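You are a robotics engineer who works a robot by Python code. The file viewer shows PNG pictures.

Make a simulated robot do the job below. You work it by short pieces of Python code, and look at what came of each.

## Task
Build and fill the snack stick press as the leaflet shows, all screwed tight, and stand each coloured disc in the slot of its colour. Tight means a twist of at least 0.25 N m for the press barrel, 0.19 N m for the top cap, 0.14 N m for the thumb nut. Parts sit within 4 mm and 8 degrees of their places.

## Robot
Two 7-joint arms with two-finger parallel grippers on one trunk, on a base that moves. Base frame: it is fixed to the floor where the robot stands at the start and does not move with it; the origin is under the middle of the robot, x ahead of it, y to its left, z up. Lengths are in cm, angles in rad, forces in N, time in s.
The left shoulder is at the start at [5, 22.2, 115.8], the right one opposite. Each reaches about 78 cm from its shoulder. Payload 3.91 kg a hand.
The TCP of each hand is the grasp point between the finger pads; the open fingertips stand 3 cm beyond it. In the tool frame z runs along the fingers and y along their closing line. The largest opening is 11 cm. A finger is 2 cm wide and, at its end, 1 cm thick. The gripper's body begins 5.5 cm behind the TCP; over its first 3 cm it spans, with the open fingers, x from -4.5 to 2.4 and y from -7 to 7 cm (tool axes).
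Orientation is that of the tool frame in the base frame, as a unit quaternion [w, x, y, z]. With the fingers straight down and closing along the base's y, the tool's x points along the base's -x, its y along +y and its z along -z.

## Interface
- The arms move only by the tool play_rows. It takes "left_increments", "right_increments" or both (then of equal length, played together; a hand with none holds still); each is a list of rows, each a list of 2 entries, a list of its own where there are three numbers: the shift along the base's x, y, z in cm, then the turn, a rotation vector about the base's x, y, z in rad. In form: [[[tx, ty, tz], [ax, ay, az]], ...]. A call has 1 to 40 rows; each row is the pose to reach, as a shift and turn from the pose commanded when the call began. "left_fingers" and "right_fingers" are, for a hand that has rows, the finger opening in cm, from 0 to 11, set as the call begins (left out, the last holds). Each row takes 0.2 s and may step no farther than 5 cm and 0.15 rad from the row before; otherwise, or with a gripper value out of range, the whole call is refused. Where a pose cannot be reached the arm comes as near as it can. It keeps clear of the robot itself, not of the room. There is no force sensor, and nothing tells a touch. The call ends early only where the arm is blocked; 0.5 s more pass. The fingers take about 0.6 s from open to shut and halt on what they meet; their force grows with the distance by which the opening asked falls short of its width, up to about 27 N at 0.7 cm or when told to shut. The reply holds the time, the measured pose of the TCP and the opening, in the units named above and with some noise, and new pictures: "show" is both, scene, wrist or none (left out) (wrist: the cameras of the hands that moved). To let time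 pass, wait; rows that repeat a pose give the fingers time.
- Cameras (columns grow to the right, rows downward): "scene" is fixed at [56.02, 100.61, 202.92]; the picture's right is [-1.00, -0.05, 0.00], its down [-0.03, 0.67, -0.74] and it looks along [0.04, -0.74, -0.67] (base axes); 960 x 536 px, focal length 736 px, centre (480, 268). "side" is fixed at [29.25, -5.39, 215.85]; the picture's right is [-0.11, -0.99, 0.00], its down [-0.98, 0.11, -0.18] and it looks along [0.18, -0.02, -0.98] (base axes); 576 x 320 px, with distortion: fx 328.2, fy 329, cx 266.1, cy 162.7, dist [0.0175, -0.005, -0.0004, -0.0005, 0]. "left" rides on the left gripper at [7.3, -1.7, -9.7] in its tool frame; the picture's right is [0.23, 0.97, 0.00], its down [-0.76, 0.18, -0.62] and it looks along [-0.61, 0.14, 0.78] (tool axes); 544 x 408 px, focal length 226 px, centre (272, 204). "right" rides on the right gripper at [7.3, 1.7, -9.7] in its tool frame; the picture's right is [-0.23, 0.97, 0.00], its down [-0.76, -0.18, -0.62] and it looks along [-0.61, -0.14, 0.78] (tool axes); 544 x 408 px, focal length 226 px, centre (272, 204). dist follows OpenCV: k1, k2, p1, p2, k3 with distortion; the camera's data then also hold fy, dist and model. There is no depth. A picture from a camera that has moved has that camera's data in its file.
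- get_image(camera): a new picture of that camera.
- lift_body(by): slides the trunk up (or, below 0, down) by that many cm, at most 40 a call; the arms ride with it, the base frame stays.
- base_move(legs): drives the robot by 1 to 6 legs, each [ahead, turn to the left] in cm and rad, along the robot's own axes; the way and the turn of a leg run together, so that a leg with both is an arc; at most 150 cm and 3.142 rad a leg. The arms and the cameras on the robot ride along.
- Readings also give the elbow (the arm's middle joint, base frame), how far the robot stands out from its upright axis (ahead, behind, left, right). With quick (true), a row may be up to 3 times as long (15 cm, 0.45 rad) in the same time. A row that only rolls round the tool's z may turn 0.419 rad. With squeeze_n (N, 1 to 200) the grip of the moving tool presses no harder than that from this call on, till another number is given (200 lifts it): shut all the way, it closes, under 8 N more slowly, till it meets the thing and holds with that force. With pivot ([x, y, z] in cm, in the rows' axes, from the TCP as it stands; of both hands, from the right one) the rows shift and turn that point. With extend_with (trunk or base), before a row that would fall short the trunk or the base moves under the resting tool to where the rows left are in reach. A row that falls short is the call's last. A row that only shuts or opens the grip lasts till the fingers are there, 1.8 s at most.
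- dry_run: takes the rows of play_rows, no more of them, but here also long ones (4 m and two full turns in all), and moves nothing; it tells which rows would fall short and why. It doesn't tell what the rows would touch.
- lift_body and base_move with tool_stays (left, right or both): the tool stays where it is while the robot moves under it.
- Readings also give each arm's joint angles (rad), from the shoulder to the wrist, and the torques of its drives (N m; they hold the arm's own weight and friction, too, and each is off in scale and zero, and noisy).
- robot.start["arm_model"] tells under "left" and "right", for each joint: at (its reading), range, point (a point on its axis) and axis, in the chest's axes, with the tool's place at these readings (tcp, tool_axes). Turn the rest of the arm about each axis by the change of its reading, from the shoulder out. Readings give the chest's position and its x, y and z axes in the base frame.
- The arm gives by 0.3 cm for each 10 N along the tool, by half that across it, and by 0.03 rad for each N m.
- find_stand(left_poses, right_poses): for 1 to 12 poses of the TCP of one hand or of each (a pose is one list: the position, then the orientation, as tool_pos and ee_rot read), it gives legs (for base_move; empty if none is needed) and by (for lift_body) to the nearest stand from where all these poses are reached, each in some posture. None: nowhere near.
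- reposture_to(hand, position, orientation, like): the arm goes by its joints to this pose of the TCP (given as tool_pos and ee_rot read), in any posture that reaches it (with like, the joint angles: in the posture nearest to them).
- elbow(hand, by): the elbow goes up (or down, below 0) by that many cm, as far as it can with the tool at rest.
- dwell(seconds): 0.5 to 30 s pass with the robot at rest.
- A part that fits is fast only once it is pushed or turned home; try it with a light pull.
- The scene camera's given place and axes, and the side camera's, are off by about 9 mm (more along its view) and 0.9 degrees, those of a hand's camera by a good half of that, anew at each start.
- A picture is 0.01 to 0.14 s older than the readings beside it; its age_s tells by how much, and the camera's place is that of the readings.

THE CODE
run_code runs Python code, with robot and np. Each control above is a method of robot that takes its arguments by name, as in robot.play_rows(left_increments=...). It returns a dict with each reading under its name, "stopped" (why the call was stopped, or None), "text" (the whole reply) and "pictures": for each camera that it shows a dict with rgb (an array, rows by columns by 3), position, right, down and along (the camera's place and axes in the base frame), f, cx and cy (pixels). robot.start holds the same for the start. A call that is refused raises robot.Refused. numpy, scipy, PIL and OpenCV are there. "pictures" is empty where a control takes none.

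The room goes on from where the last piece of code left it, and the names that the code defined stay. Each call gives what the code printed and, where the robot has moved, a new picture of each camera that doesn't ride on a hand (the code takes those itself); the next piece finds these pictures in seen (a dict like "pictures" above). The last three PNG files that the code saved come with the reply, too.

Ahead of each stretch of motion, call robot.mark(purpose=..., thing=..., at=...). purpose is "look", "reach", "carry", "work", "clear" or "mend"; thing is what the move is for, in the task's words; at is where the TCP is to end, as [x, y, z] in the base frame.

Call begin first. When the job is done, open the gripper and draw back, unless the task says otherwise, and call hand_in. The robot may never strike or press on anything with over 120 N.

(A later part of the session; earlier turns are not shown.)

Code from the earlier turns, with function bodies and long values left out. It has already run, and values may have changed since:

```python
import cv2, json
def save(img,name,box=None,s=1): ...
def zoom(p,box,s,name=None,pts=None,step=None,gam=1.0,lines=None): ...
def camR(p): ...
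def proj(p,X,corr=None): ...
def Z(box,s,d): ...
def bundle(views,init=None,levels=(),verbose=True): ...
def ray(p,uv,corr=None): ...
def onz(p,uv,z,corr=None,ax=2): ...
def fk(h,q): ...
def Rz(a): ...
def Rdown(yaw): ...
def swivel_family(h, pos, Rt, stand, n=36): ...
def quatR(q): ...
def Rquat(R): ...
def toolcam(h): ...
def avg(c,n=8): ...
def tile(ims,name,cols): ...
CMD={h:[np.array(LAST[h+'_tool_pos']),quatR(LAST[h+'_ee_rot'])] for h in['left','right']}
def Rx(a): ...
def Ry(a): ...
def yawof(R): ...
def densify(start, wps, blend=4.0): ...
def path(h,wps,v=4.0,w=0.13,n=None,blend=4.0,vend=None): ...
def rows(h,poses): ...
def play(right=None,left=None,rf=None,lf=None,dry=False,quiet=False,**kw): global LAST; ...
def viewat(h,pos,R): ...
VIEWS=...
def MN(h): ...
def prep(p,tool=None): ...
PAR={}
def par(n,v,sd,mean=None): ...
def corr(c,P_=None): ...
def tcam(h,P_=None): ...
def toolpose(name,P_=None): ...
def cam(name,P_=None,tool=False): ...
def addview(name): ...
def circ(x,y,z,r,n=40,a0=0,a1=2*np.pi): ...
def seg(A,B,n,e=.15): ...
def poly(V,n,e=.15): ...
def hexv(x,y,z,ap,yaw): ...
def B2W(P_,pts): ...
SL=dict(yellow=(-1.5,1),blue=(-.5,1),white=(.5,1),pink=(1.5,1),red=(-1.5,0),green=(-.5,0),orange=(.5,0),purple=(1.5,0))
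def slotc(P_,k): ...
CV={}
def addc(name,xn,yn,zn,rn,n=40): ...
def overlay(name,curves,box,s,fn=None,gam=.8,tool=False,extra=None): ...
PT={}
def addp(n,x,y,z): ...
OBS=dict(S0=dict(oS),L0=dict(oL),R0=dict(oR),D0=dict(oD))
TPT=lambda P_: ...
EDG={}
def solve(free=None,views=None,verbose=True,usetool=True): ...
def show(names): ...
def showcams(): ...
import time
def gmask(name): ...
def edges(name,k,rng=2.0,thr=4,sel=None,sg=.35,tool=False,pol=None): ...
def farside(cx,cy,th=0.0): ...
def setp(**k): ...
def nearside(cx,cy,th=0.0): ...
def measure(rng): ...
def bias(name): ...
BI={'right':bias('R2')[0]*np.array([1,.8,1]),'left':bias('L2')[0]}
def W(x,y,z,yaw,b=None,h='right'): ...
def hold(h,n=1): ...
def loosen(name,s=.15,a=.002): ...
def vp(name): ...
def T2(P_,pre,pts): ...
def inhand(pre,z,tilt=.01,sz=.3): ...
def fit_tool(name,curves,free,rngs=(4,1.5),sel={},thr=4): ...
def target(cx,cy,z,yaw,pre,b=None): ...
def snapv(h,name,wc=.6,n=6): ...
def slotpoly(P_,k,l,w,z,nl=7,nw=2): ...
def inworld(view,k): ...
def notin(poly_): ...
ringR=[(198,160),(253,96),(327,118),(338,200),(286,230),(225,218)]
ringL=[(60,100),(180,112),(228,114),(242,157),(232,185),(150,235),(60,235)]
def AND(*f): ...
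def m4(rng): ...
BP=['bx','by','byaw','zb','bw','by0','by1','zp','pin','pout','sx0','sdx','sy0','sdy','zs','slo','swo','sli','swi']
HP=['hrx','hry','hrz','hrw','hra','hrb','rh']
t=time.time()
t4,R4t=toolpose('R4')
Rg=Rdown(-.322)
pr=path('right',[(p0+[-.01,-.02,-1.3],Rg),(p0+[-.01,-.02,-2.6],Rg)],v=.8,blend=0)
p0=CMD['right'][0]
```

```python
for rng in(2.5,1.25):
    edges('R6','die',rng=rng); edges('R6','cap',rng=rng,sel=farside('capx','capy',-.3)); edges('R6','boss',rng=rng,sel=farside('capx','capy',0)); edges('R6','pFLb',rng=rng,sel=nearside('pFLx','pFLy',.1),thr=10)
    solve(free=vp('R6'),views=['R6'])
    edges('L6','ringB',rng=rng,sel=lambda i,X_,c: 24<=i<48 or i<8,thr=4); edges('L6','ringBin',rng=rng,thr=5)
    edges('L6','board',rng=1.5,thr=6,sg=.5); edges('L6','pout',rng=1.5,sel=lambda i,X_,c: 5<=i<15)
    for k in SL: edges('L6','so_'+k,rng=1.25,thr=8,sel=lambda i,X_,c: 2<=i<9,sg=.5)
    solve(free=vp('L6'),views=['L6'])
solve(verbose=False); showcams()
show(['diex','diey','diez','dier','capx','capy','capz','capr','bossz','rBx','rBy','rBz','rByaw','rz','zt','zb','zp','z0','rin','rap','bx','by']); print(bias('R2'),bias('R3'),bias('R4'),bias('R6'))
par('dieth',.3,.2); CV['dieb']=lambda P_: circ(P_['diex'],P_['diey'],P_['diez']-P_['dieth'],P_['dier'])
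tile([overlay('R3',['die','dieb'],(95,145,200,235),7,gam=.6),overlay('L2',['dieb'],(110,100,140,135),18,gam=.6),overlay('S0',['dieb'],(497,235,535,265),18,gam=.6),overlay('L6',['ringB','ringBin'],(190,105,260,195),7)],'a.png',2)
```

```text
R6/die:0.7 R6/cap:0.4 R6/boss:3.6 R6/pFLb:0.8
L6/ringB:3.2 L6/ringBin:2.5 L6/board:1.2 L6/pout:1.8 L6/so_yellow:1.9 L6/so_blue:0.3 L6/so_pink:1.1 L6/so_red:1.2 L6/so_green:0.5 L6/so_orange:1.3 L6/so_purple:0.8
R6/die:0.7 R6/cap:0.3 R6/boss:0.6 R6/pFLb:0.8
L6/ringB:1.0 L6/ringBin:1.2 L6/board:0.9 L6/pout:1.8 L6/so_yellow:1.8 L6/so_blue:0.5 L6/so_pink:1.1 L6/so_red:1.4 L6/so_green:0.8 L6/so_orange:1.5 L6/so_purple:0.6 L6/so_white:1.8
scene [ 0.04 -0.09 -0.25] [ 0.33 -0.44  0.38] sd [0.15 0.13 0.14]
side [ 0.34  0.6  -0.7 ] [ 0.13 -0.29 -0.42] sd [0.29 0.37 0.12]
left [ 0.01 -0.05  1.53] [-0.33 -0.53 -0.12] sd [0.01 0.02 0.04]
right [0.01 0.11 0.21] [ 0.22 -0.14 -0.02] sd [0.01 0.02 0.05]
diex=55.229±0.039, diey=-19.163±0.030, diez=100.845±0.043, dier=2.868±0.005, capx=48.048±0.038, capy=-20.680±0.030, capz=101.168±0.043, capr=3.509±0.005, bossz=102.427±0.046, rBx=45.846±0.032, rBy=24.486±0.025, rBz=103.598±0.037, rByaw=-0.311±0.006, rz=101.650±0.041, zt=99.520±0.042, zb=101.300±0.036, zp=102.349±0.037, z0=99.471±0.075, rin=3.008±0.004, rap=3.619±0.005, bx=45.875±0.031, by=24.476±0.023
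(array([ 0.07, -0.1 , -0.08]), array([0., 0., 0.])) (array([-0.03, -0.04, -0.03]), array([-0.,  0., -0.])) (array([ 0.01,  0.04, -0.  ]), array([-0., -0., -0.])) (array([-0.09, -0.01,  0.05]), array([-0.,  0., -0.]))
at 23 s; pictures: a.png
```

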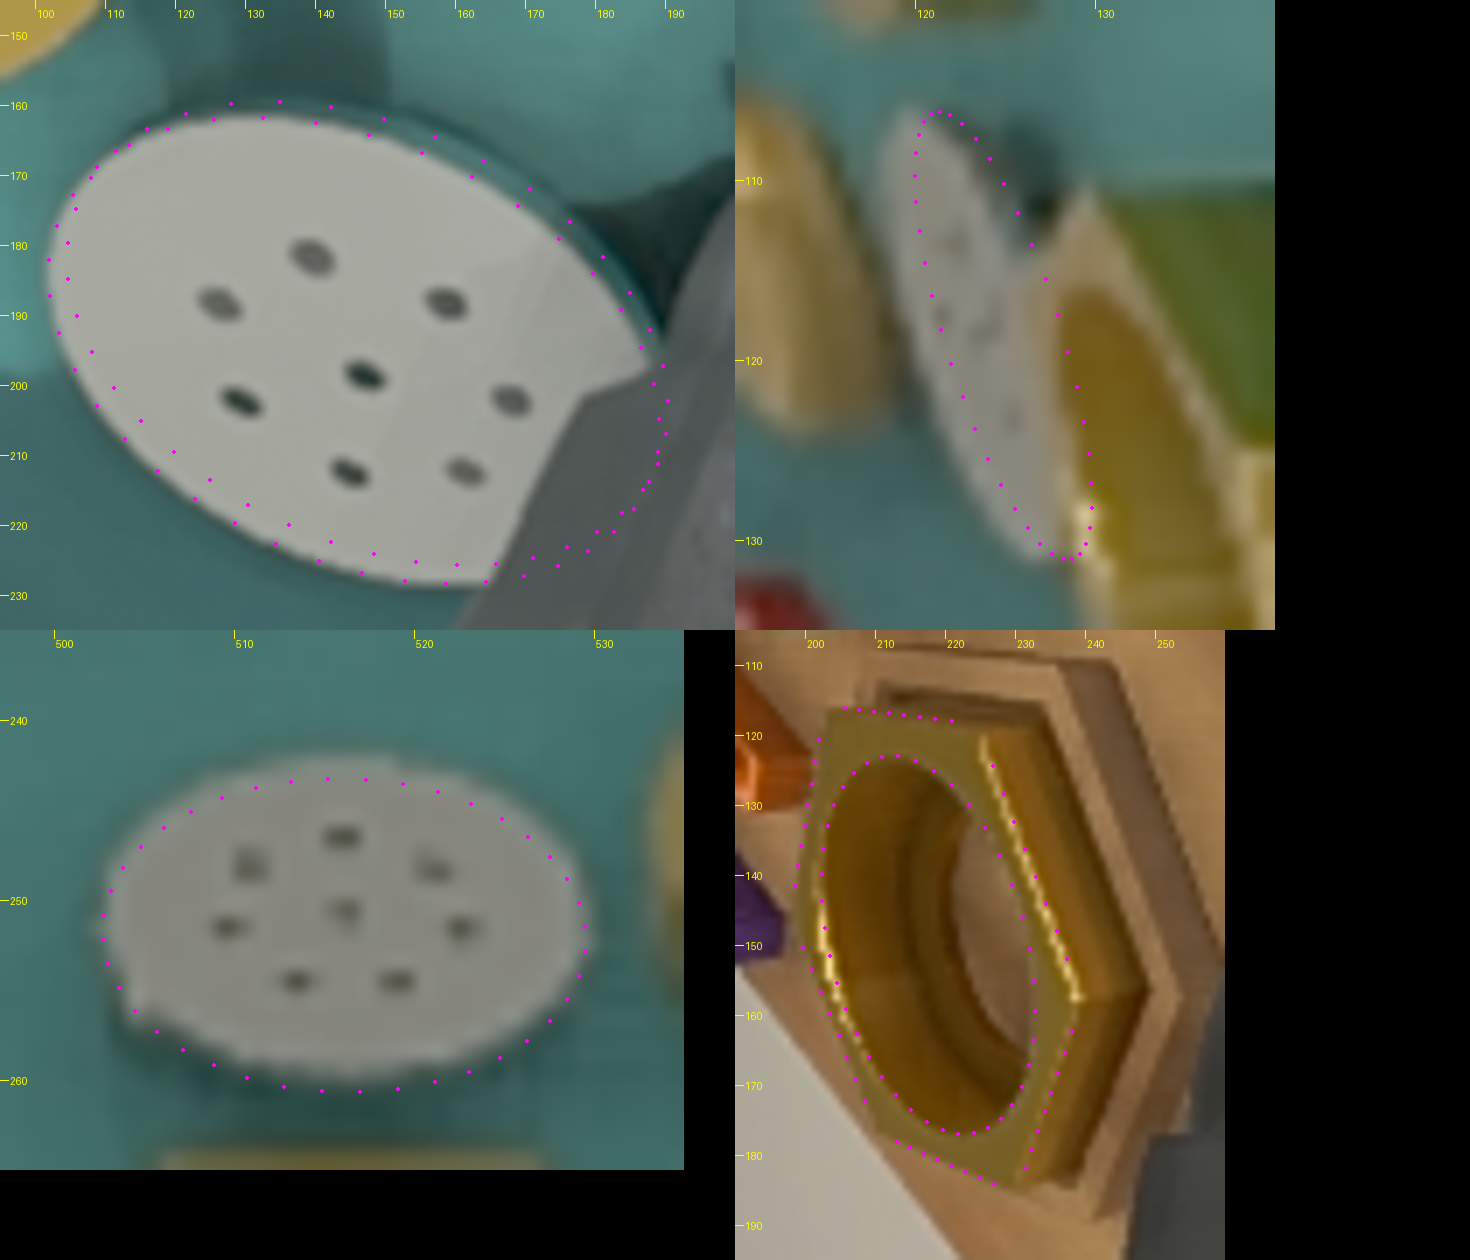

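```python
BI['right']=bias('R6')[0]*.7
play(right=path('right',[W(PAR['diex'],PAR['diey'],103.4,0)],v=2),quiet=False)
play(right=hold('right'),rf=0)
R7=snapv('right','R7')
inhand('hd',2.55,tilt=.01,sz=.08)
CV['hdie']=lambda P_: T2(P_,'hd',circ(0,0,0,P_['dier']))
fit_tool('R7',['hdie'],['hdx','hdy','hdz','hda','hdb'])
overlay('R7',['hdie'],(180,90,370,240),6,'a.png',tool=True)
```

```text
r t24.4 n 4 cmd [ 55.3  -19.15 103.37] yaw -0.000 err [ 0.02 -0.04 -0.01] mrad [ 0.  2. -2.] w 7.67
   q [1.772, 1.374, -1.82, 1.92, -1.552, 1.51, -2.475] tau [7.56, -1.66, 5.81, -0.11, -0.22, -0.07, 0.01] elb [31.66, -35.38, 124.21] chestz 123.05
r t25.4 n 1 cmd [ 55.3  -19.15 103.37] yaw -0.000 err [ 0.03 -0.04 -0.02] mrad [ 0.  2. -2.] w 5.54
   q [1.772, 1.374, -1.82, 1.92, -1.553, 1.508, -2.475] tau [8.01, -1.59, 5.67, 0.0, -0.1, -0.02, -0.01] elb [31.66, -35.38, 124.21] chestz 123.05
n 33 rms 0.41
hdx=-0.022±0.018, hdy=-0.032±0.009, hdz=2.543±0.036, hda=-0.002±0.006, hdb=0.005±0.007
at 25 s; pictures: scene, side, a.png
```

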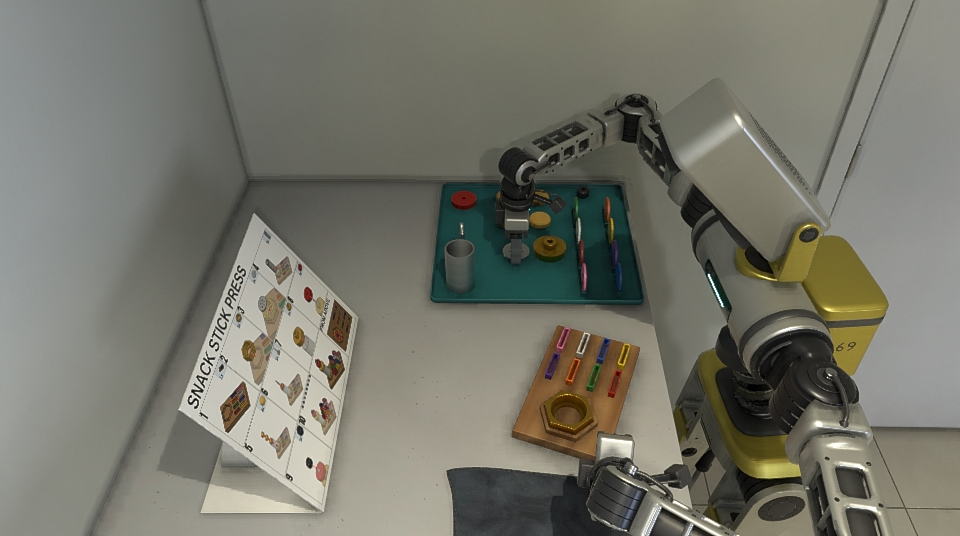

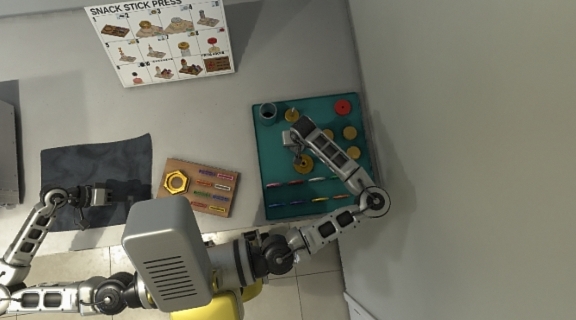

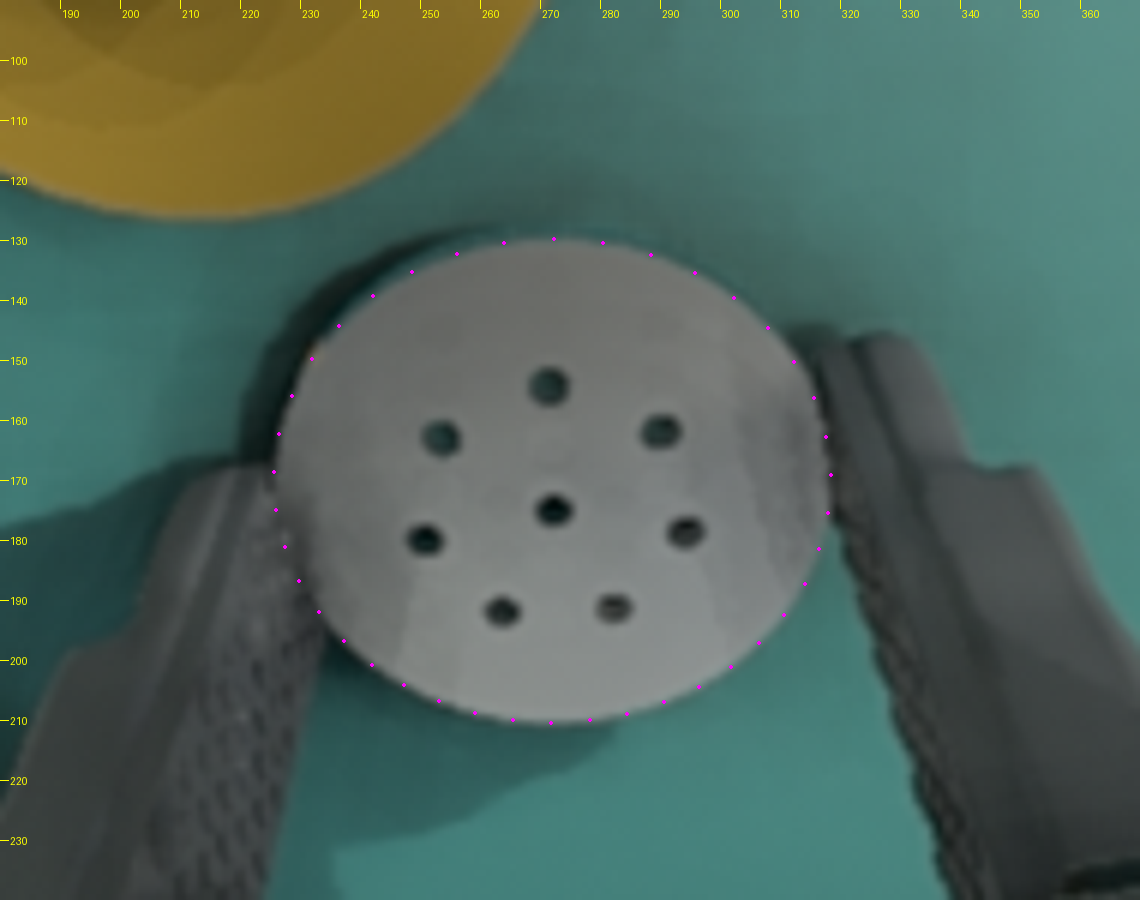

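```python
BI['right']=np.array([0,.02,0.])
robot.mark(purpose='carry',thing='die plate',at=[PAR['rBx'],PAR['rBy'],106.65])
p0=CMD['right'][0]; cx,cy=PAR['rBx'],PAR['rBy']
play(right=path('right',[W(p0[0],p0[1],110.5,0,4),target(cx,cy,110.5,0,'hd',3),target(cx,cy,107.2,0,'hd')],v=3.5))
R8=snapv('right','R8'); L8=snapv('left','L8',0)
CV['hdie8']=inworld('R8','hdie')
dieR=[(222,168),(235,138),(272,125),(310,140),(322,170),(305,205),(272,214),(235,200)]
def fitboard(v,rngs=(2.5,1.25),excl=None,ring=None,slots=('red','green','yellow','blue'),extra=(),free=()):
    ex=notin(excl) if excl else (lambda i,X_,c: True)
    for rng in rngs:
        if VIEWS[v]['cam']=='right':
            for k in slots: edges(v,'so_'+k,rng=min(rng,1.75),thr=6,sel=ex); edges(v,'si_'+k,rng=1.25,thr=6,sel=ex)
            edges(v,'board',rng=rng,thr=8,sel=AND(ex,lambda i,X_,c: 14<=i<42),sg=.6)
        else:
            edges(v,'board',rng=rng,thr=6,sg=.5,sel=ex)
            for k in slots: edges(v,'so_'+k,rng=1.25,thr=8,sel=AND(ex,lambda i,X_,c: 2<=i<9),sg=.5)
        if ring is not None: edges(v,'ringB',rng=rng,sel=AND(ex,ring))
        for k,s in extra: edges(v,k,rng=rng,sel=s)
        solve(free=vp(v)+list(free),views=[v],verbose=rng==rngs[-1])
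fit_tool('R8',['hdie'],['hdx','hdy','hdz','hda','hdb'])
fitboard('R8',excl=dieR,ring=lambda i,X_,c: not 16<=i<24)
t,Rt=toolpose('R8'); print(bias('R8'),'die centre',t+Rt@np.array([PAR['hdx'],PAR['hdy'],PAR['hdz']]),'ring',cx,cy,PAR['rBz'])
overlay('R8',list(EDG['R8'])+['hdie8','ringBin'],(60,40,380,250),4.5,'a.png'); overlay('L8',['hdie8','ringBin'],(170,100,270,200),10,'b.png')
```

```text
r t29.3 n 18 cmd [ 45.82  24.5  107.2 ] yaw -0.000 err [ 0.01  0.07 -0.01] mrad [ 0.  2. -2.] w 5.54
   q [1.871, 0.052, -1.751, 1.719, -1.292, 1.374, -1.403] tau [11.35, 2.57, 5.57, -1.24, -0.18, -0.1, -0.04] elb [48.64, -3.54, 131.17] chestz 122.89
n 32 rms 1.00
hdx=-0.019±0.018, hdy=-0.018±0.010, hdz=2.555±0.034, hda=-0.003±0.006, hdb=-0.000±0.007
R8/so_red:0.9 R8/si_red:0.9 R8/so_green:0.5 R8/si_green:0.9 R8/so_yellow:0.2 R8/si_yellow:0.2 R8/so_blue:0.7 R8/si_blue:0.2 R8/board:1.3 R8/ringB:1.4
(array([-0.02, -0.  , -0.02]), array([-0., -0., -0.])) die centre [ 45.82  24.48 104.62] ring 45.84597098413582 24.485503847741573 103.59816777937532
at 29 s; pictures: scene, side, a.png, b.png
```

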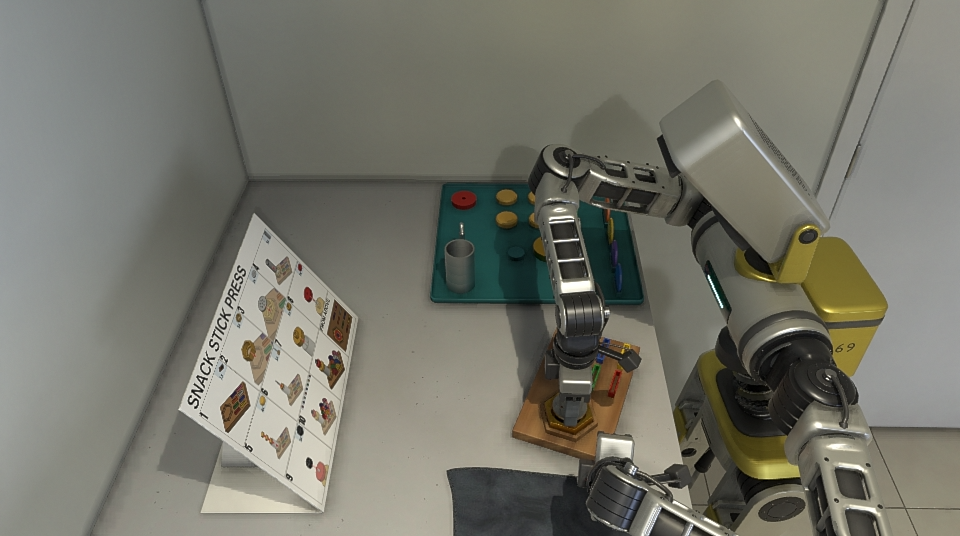

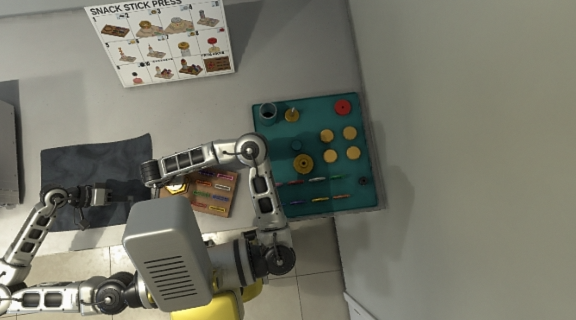

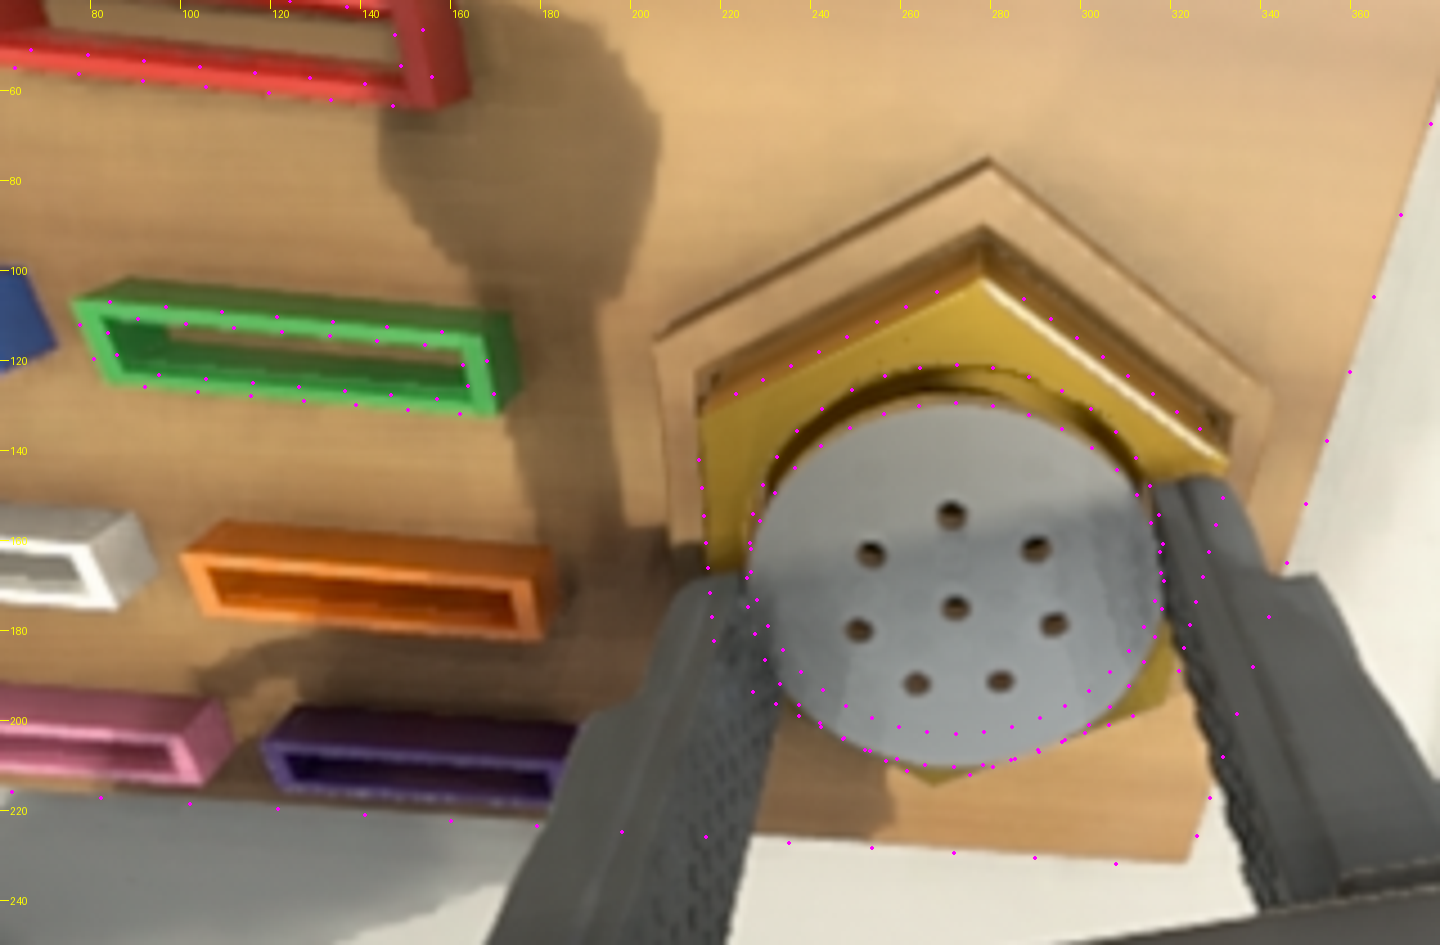

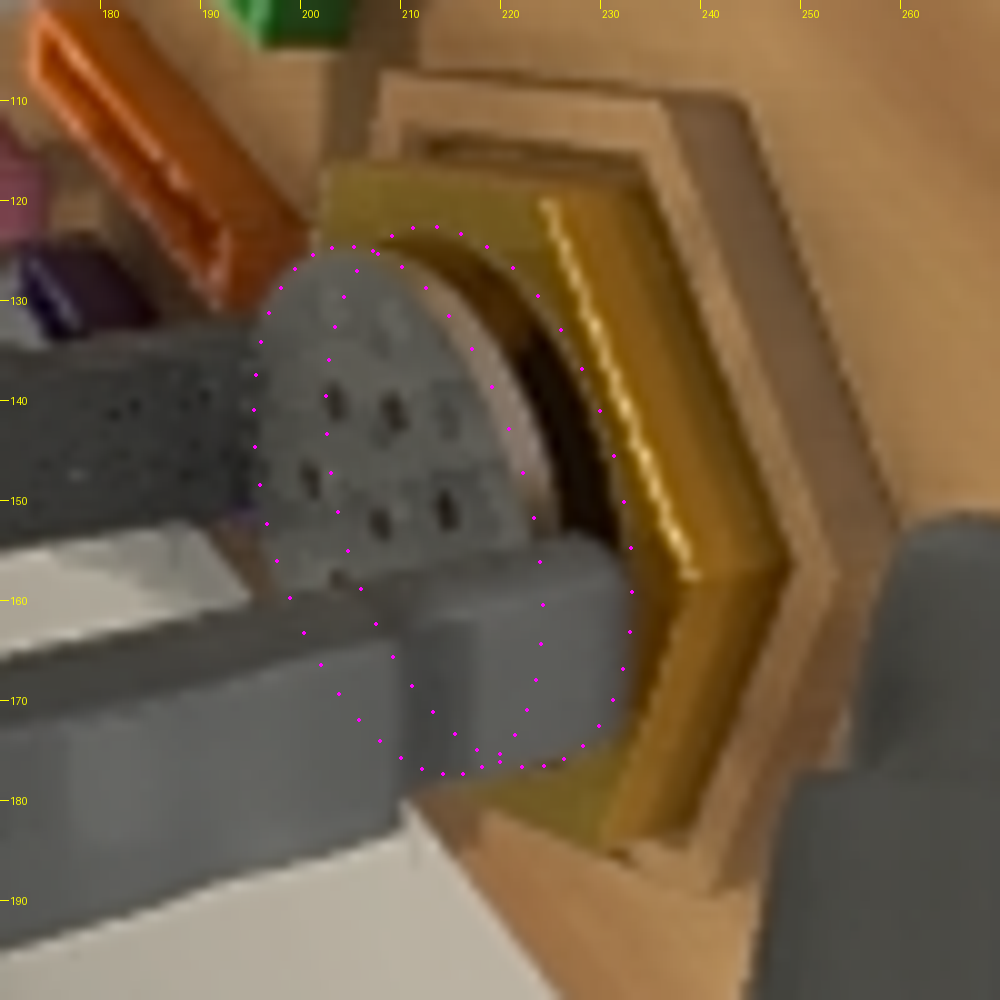

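```python
p0,Rg=CMD['right']
play(right=path('right',[(p0+[.03,0,-.52],Rg)],n=2))
robot.mark(purpose='clear',thing='die plate',at=[45.85,24.5,106.7])
play(right=hold('right'),rf=7.6)
R9=snapv('right','R9'); L9=snapv('left','L9',0)
par('dBx',cx,.2); par('dBy',cy,.2); par('dBz',102.2,.5); CV['dieB']=lambda P_: circ(P_['dBx'],P_['dBy'],P_['dBz'],P_['dier'])
overlay('R9',['ringBin'],(180,70,370,240),6,'a.png'); overlay('L9',[],(170,100,270,200),10,'b.png')
```

```text
r t30.0 n 2 cmd [ 45.85  24.5  106.68] yaw -0.000 err [ 0.04  0.01 -0.02] mrad [ 0.  2. -2.] w 5.54
   q [1.862, 0.051, -1.758, 1.721, -1.302, 1.367, -1.401] tau [11.62, 1.48, 5.65, -1.03, -0.18, -0.08, 0.02] elb [48.73, -3.53, 130.89] chestz 122.89
r t30.6 n 1 cmd [ 45.85  24.5  106.68] yaw -0.000 err [ 0.03  0.01 -0.02] mrad [ 0.  2. -2.] w 7.56
   q [1.862, 0.051, -1.758, 1.721, -1.302, 1.367, -1.401] tau [11.68, 1.72, 5.71, -1.56, -0.07, -0.04, -0.03] elb [48.73, -3.53, 130.89] chestz 122.89
at 31 s; pictures: scene, side, a.png, b.png
```

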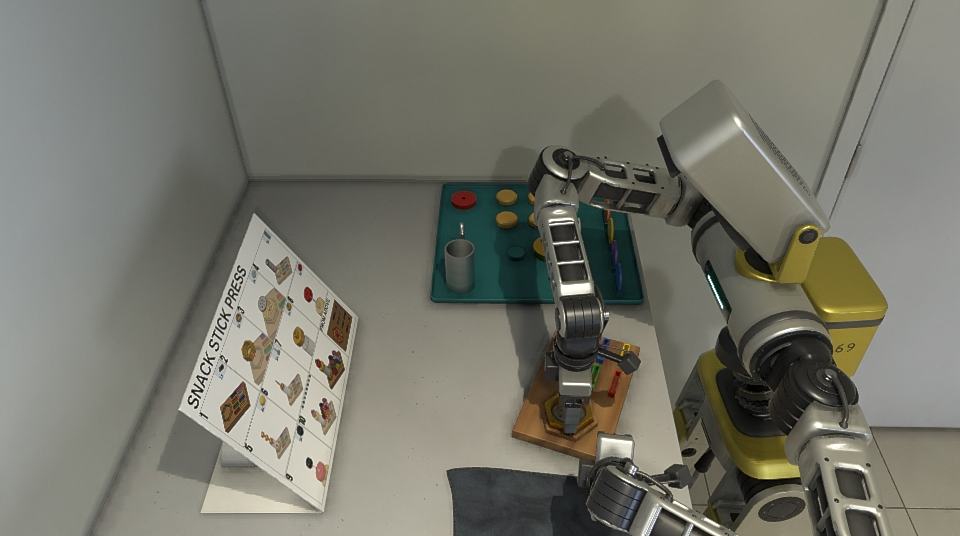

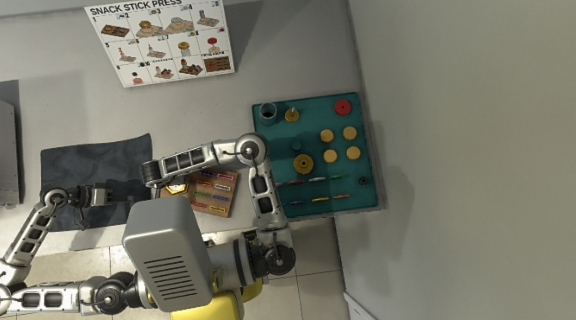

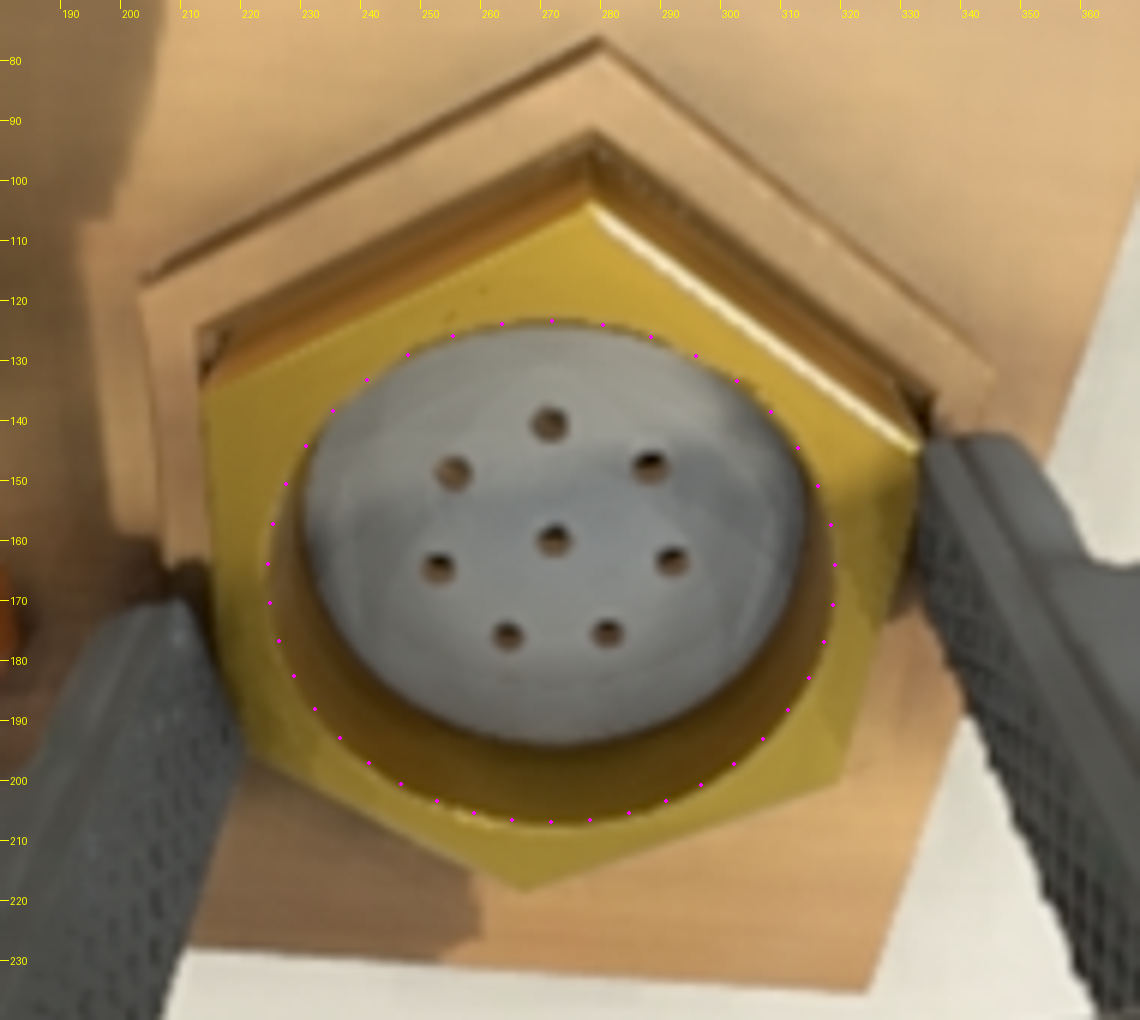

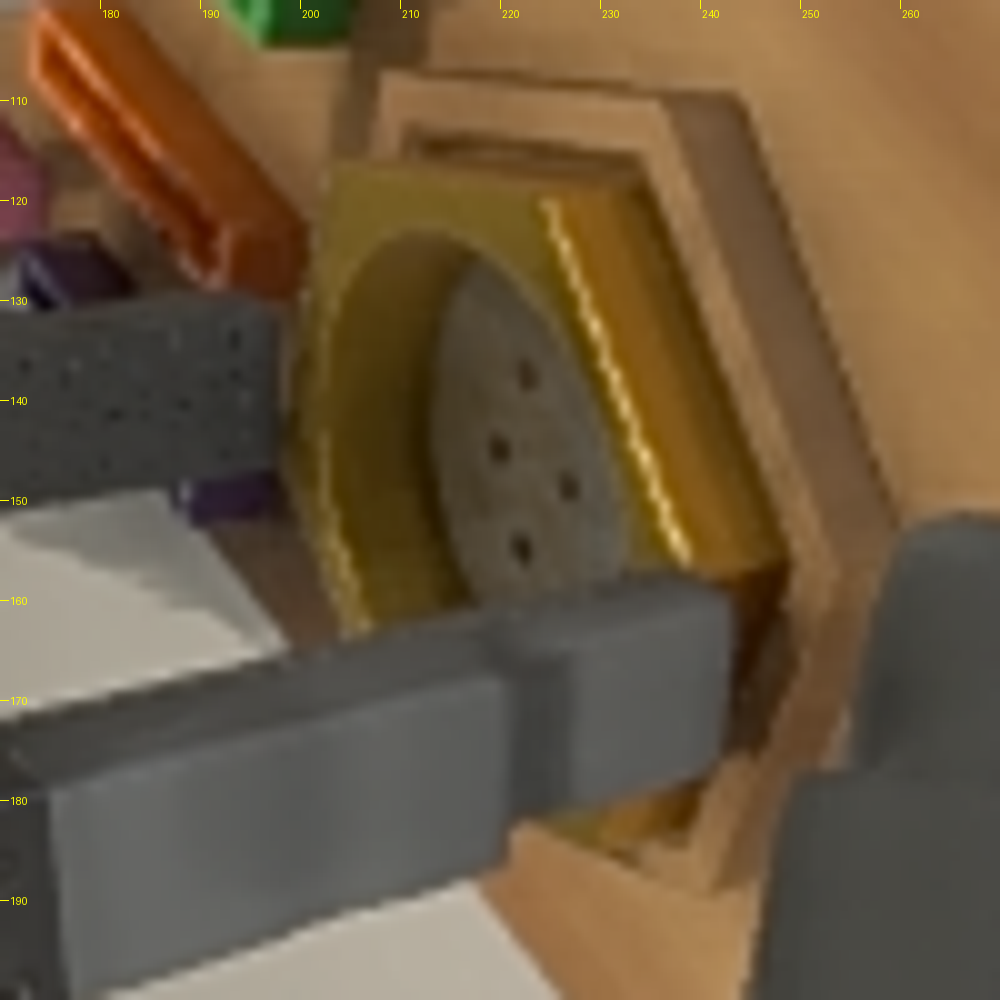

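```python
fitboard('R9',ring=lambda i,X_,c: not 16<=i<24,extra=[('ringBin',None)])
PT['dieB']=lambda P_: np.array([P_['dBx'],P_['dBy'],P_['dBz']])
OBS['R9']={'dieB':(272.5,160.0)}; OBS['L9']={'dieB':(226.9,148.7)}
fitboard('L9',excl=[(60,100),(190,125),(243,155),(245,185),(150,235),(60,235)],slots=('red','green','yellow','blue'))
edges('R9','dieB',rng=3,sel=farside('dBx','dBy',0)); solve(free=['dBx','dBy','dBz'],views=['R9','L9'],verbose=False); show(['dBx','dBy','dBz']); print(bias('R9'))
bx_,by_=PAR['barrelx'],PAR['barrely']
robot.mark(purpose='reach',thing='press barrel',at=[bx_,by_,108.8])
p0=CMD['right'][0]
play(right=path('right',[W(p0[0],p0[1],116,0,5),W(bx_,by_,116.5,0,3),W(bx_,by_,113.3,0)],v=4),rf=7.6)
R10=snapv('right','R10')
par('pisx',PAR['rodx'],.5); par('pisy',PAR['rody'],.5); par('pisz',100.3,.5); par('pisr',2.35,.2); addc('pis','pisx','pisy','pisz','pisr')
overlay('R10',['barrel','barrelin','barrelbot','pis'],(100,40,380,260),5,'a.png',gam=.7,extra=[PT['rod'](PAR)])
```

```text
R9/so_red:1.2 R9/si_red:1.0 R9/so_green:0.6 R9/si_green:0.9 R9/so_yellow:0.2 R9/so_blue:0.6 R9/si_blue:0.8 R9/board:1.2 R9/ringB:1.5 R9/ringBin:1.2
L9/pts:0.3 L9/board:0.9 L9/so_red:0.8 L9/so_green:0.4 L9/so_yellow:1.6 L9/so_blue:0.7
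dBx=45.868±0.028, dBy=24.510±0.011, dBz=102.069±0.038
(array([-0.04,  0.02, -0.01]), array([-0., -0., -0.]))
r t34.1 n 15 cmd [ 66.32 -10.   113.3 ] yaw -0.000 err [ 0.08 -0.04  0.01] mrad [ 0.  2. -2.] w 7.56
   q [1.88, 0.86, -1.73, 1.415, -1.384, 1.681, -2.466] tau [13.37, -1.26, 5.73, -0.81, -0.11, -0.04, 0.06] elb [42.94, -26.36, 128.81] chestz 122.69
at 34 s; pictures: scene, side, a.png
```

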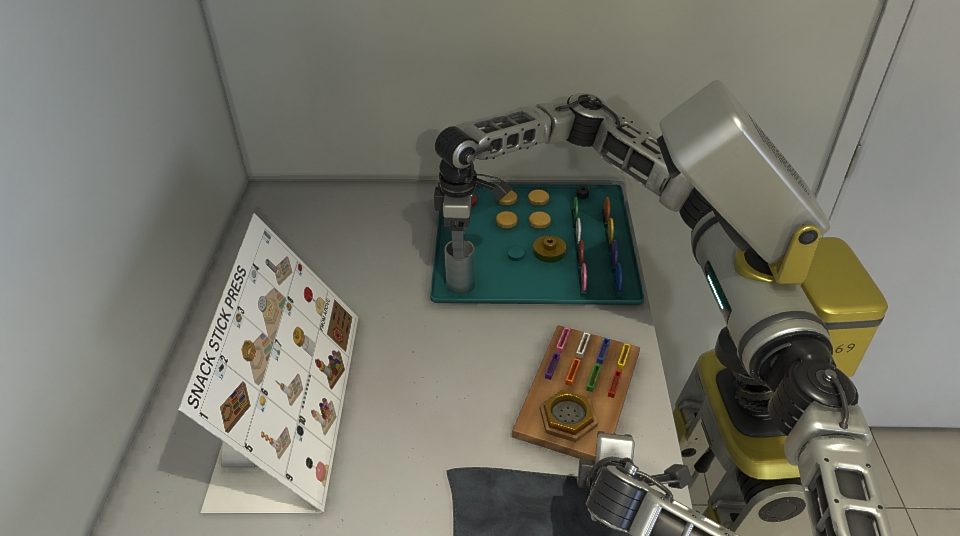

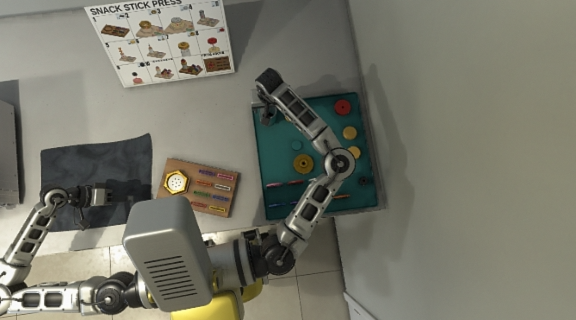

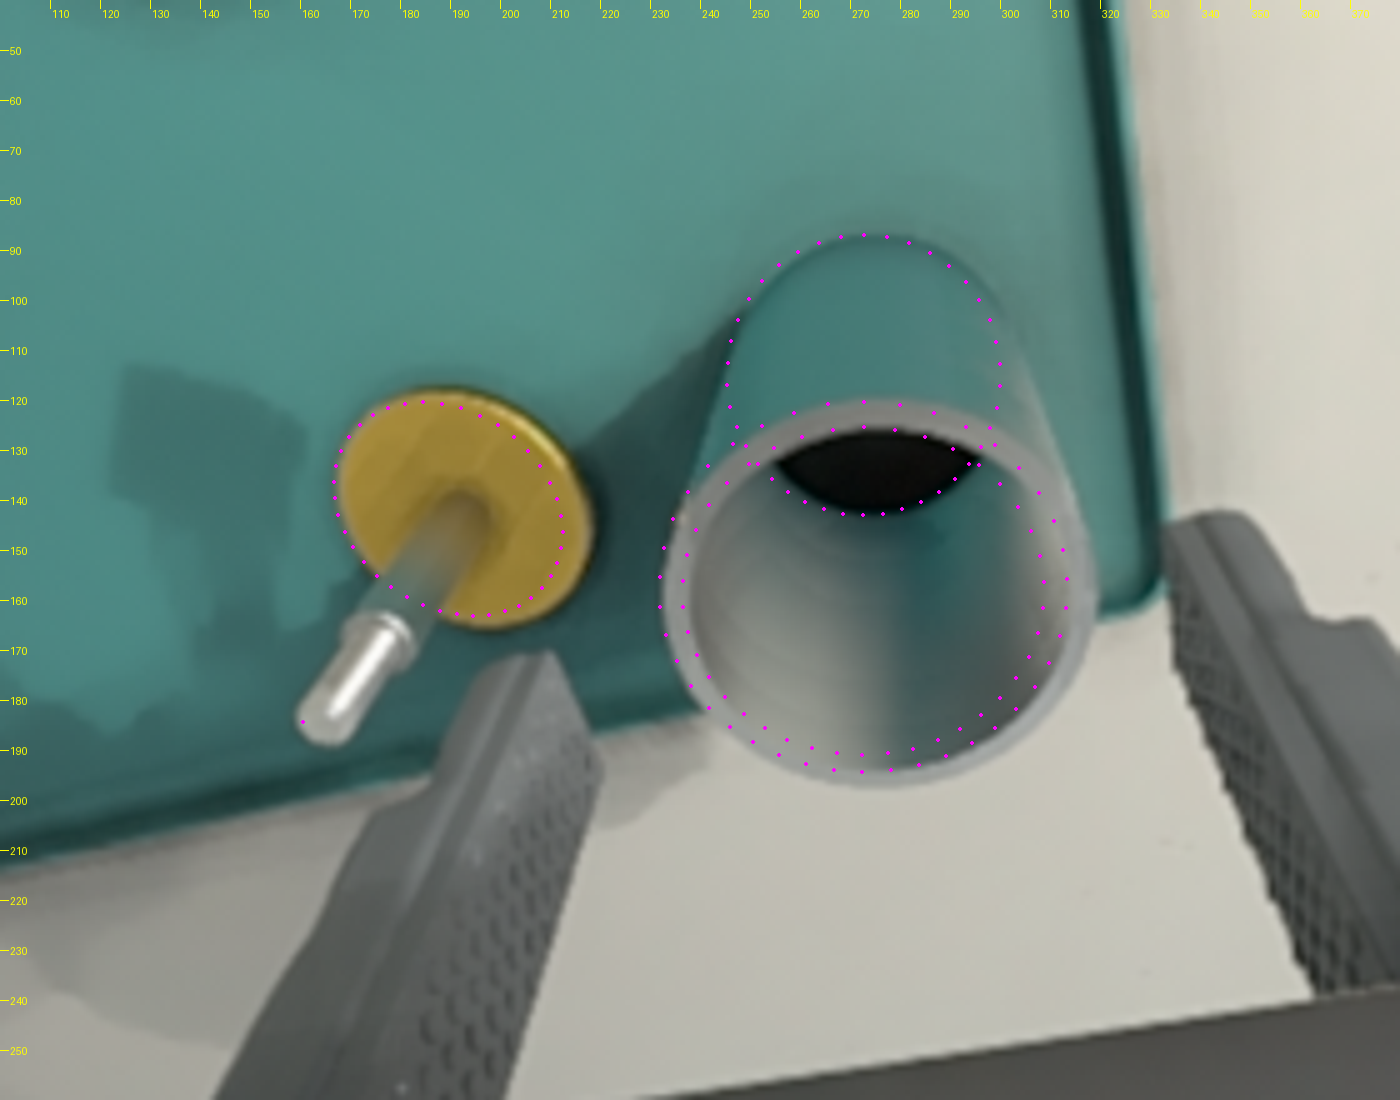

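```python
for v in EDG: EDG[v].pop('barrel',None)
setp(barrelr=2.9,barrelri=2.58,barrely=PAR['barrely']+.1,barrelx=PAR['barrelx']+.05,pisr=2.5,pisy=PAR['pisy']+.2)
addc('barrelinb','barrelx','barrely','zt','barrelri')
BF=['barrelx','barrely','barrelz','barrelr','barrelri']; PF=['pisx','pisy','pisz','pisr']
OBS['R10']={'rod':(165,183.3)}
par('shz',106,1); par('shr',.55,.2); addc('sh','rodx','rody','shz','shr',16)
for rng in(2.5,1.5,1.25):
    edges('R10','barrel',rng=rng); edges('R10','barrelin',rng=rng); edges('R10','barrelbot',rng=rng,sel=nearside('barrelx','barrely',.4),thr=3)
    edges('R10','barrelinb',rng=rng,sel=farside('barrelx','barrely',.7))
    edges('R10','pis',rng=rng,thr=10,sel=notin([(160,150),(185,135),(200,145),(185,175)]))
    for v in['S0','L1','L0','R1','D0']: edges(v,'barrel',rng=1.25,sel=farside('barrelx','barrely',0),sg=.5)
    for v in['R2','L1','D0','R6','R1']: edges(v,'pis',rng=rng,thr=10)
    solve(free=vp('R10')+BF+PF+['rodx','rody','rodz'],verbose=False)
show(BF+PF+['rodx','rody','rodz']); print(bias('R10'))
tile([overlay('R10',['barrel','barrelin','barrelbot','pis','sh'],(150,70,330,210),5,gam=.7),overlay('L2',['barrel','pis','sh'],(90,140,170,205),10,gam=.7),overlay('L1',['barrel','pis','sh'],(0,80,115,150),7,gam=.7),overlay('R2',['pis','sh','barrelbot'],(190,180,330,270),6,gam=.7)],'a.png',2)
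```

```text
barrelx=66.365±0.016, barrely=-9.943±0.017, barrelz=108.920±0.022, barrelr=2.925±0.008, barrelri=2.584±0.007, pisx=66.646±0.019, pisy=-18.821±0.014, pisz=100.263±0.023, pisr=2.577±0.005, rodx=66.525±0.066, rody=-18.738±0.087, rodz=108.213±0.098
(array([-0.09, -0.14, -0.19]), array([-0., -0., -0.]))
at 34 s; pictures: a.png
```

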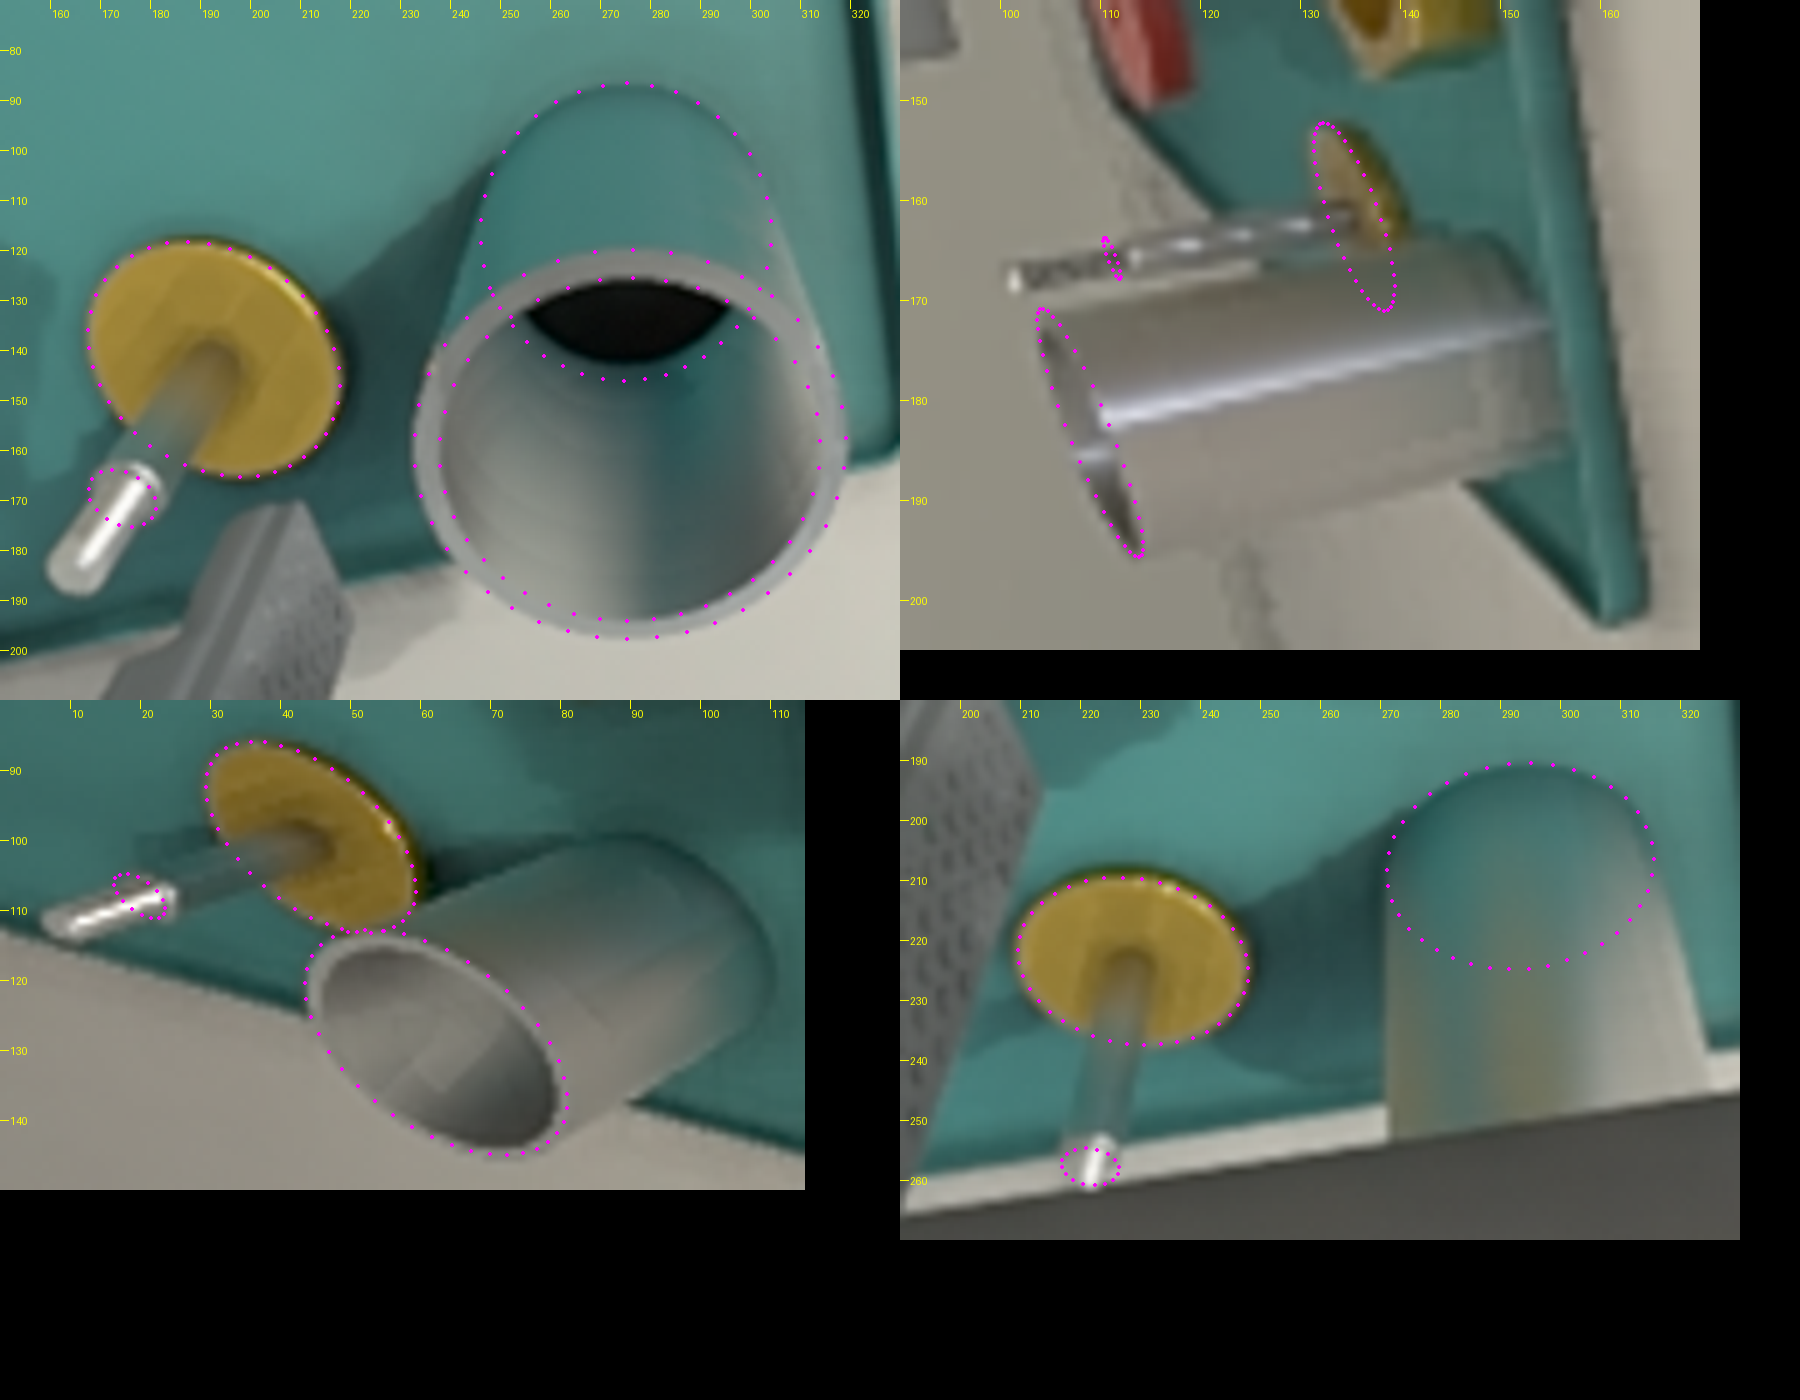

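```python
BI['right']=bias('R10')[0]*.8
x,y=PAR['barrelx'],PAR['barrely']
play(right=path('right',[W(x,y,111,0),W(x,y,108.7,0)],v=2))
play(right=hold('right'),rf=0)
R11=snapv('right','R11')
inhand('hb',-.22,tilt=.01,sz=.1)
CV['hbar']=lambda P_: T2(P_,'hb',circ(0,0,0,P_['barrelr']))
CV['hbarin']=lambda P_: T2(P_,'hb',circ(0,0,0,P_['barrelri']))
CV['hbarbot']=lambda P_: T2(P_,'hb',circ(0,0,-P_['bh'],P_['barrelr'])); par('bh',PAR['barrelz']-PAR['zt'],.1)
HB=['hbx','hby','hbz','hba','hbb']
fit_tool('R11',['hbar','hbarin','hbarbot'],HB,rngs=(3,1.5),sel={'hbarbot':lambda i,X_,c: 12<=i<=25},thr=3)
overlay('R11',['hbar','hbarin','hbarbot'],(170,70,380,280),5.5,'a.png',tool=True,gam=.7)
```

```text
r t35.6 n 5 cmd [ 66.44  -9.83 108.85] yaw -0.000 err [-0.03  0.06 -0.12] mrad [ 0.  2. -2.] w 7.56
   q [1.81, 0.871, -1.77, 1.449, -1.419, 1.578, -2.452] tau [12.94, -0.76, 6.09, -0.6, -0.1, -0.04, -0.02] elb [43.12, -26.56, 127.55] chestz 122.89
r t36.5 n 1 cmd [ 66.44  -9.83 108.85] yaw -0.000 err [-0.03  0.04 -0.14] mrad [ 0.  2. -2.] w 5.92
   q [1.81, 0.873, -1.77, 1.449, -1.419, 1.578, -2.452] tau [12.96, -1.27, 5.97, -0.81, -0.02, -0.06, -0.04] elb [43.12, -26.56, 127.55] chestz 122.89
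n 74 rms 0.74
hbx=0.000±0.007, hby=0.011±0.005, hbz=-0.211±0.010, hba=-0.003±0.002, hbb=0.000±0.001
at 37 s; pictures: scene, side, a.png
```

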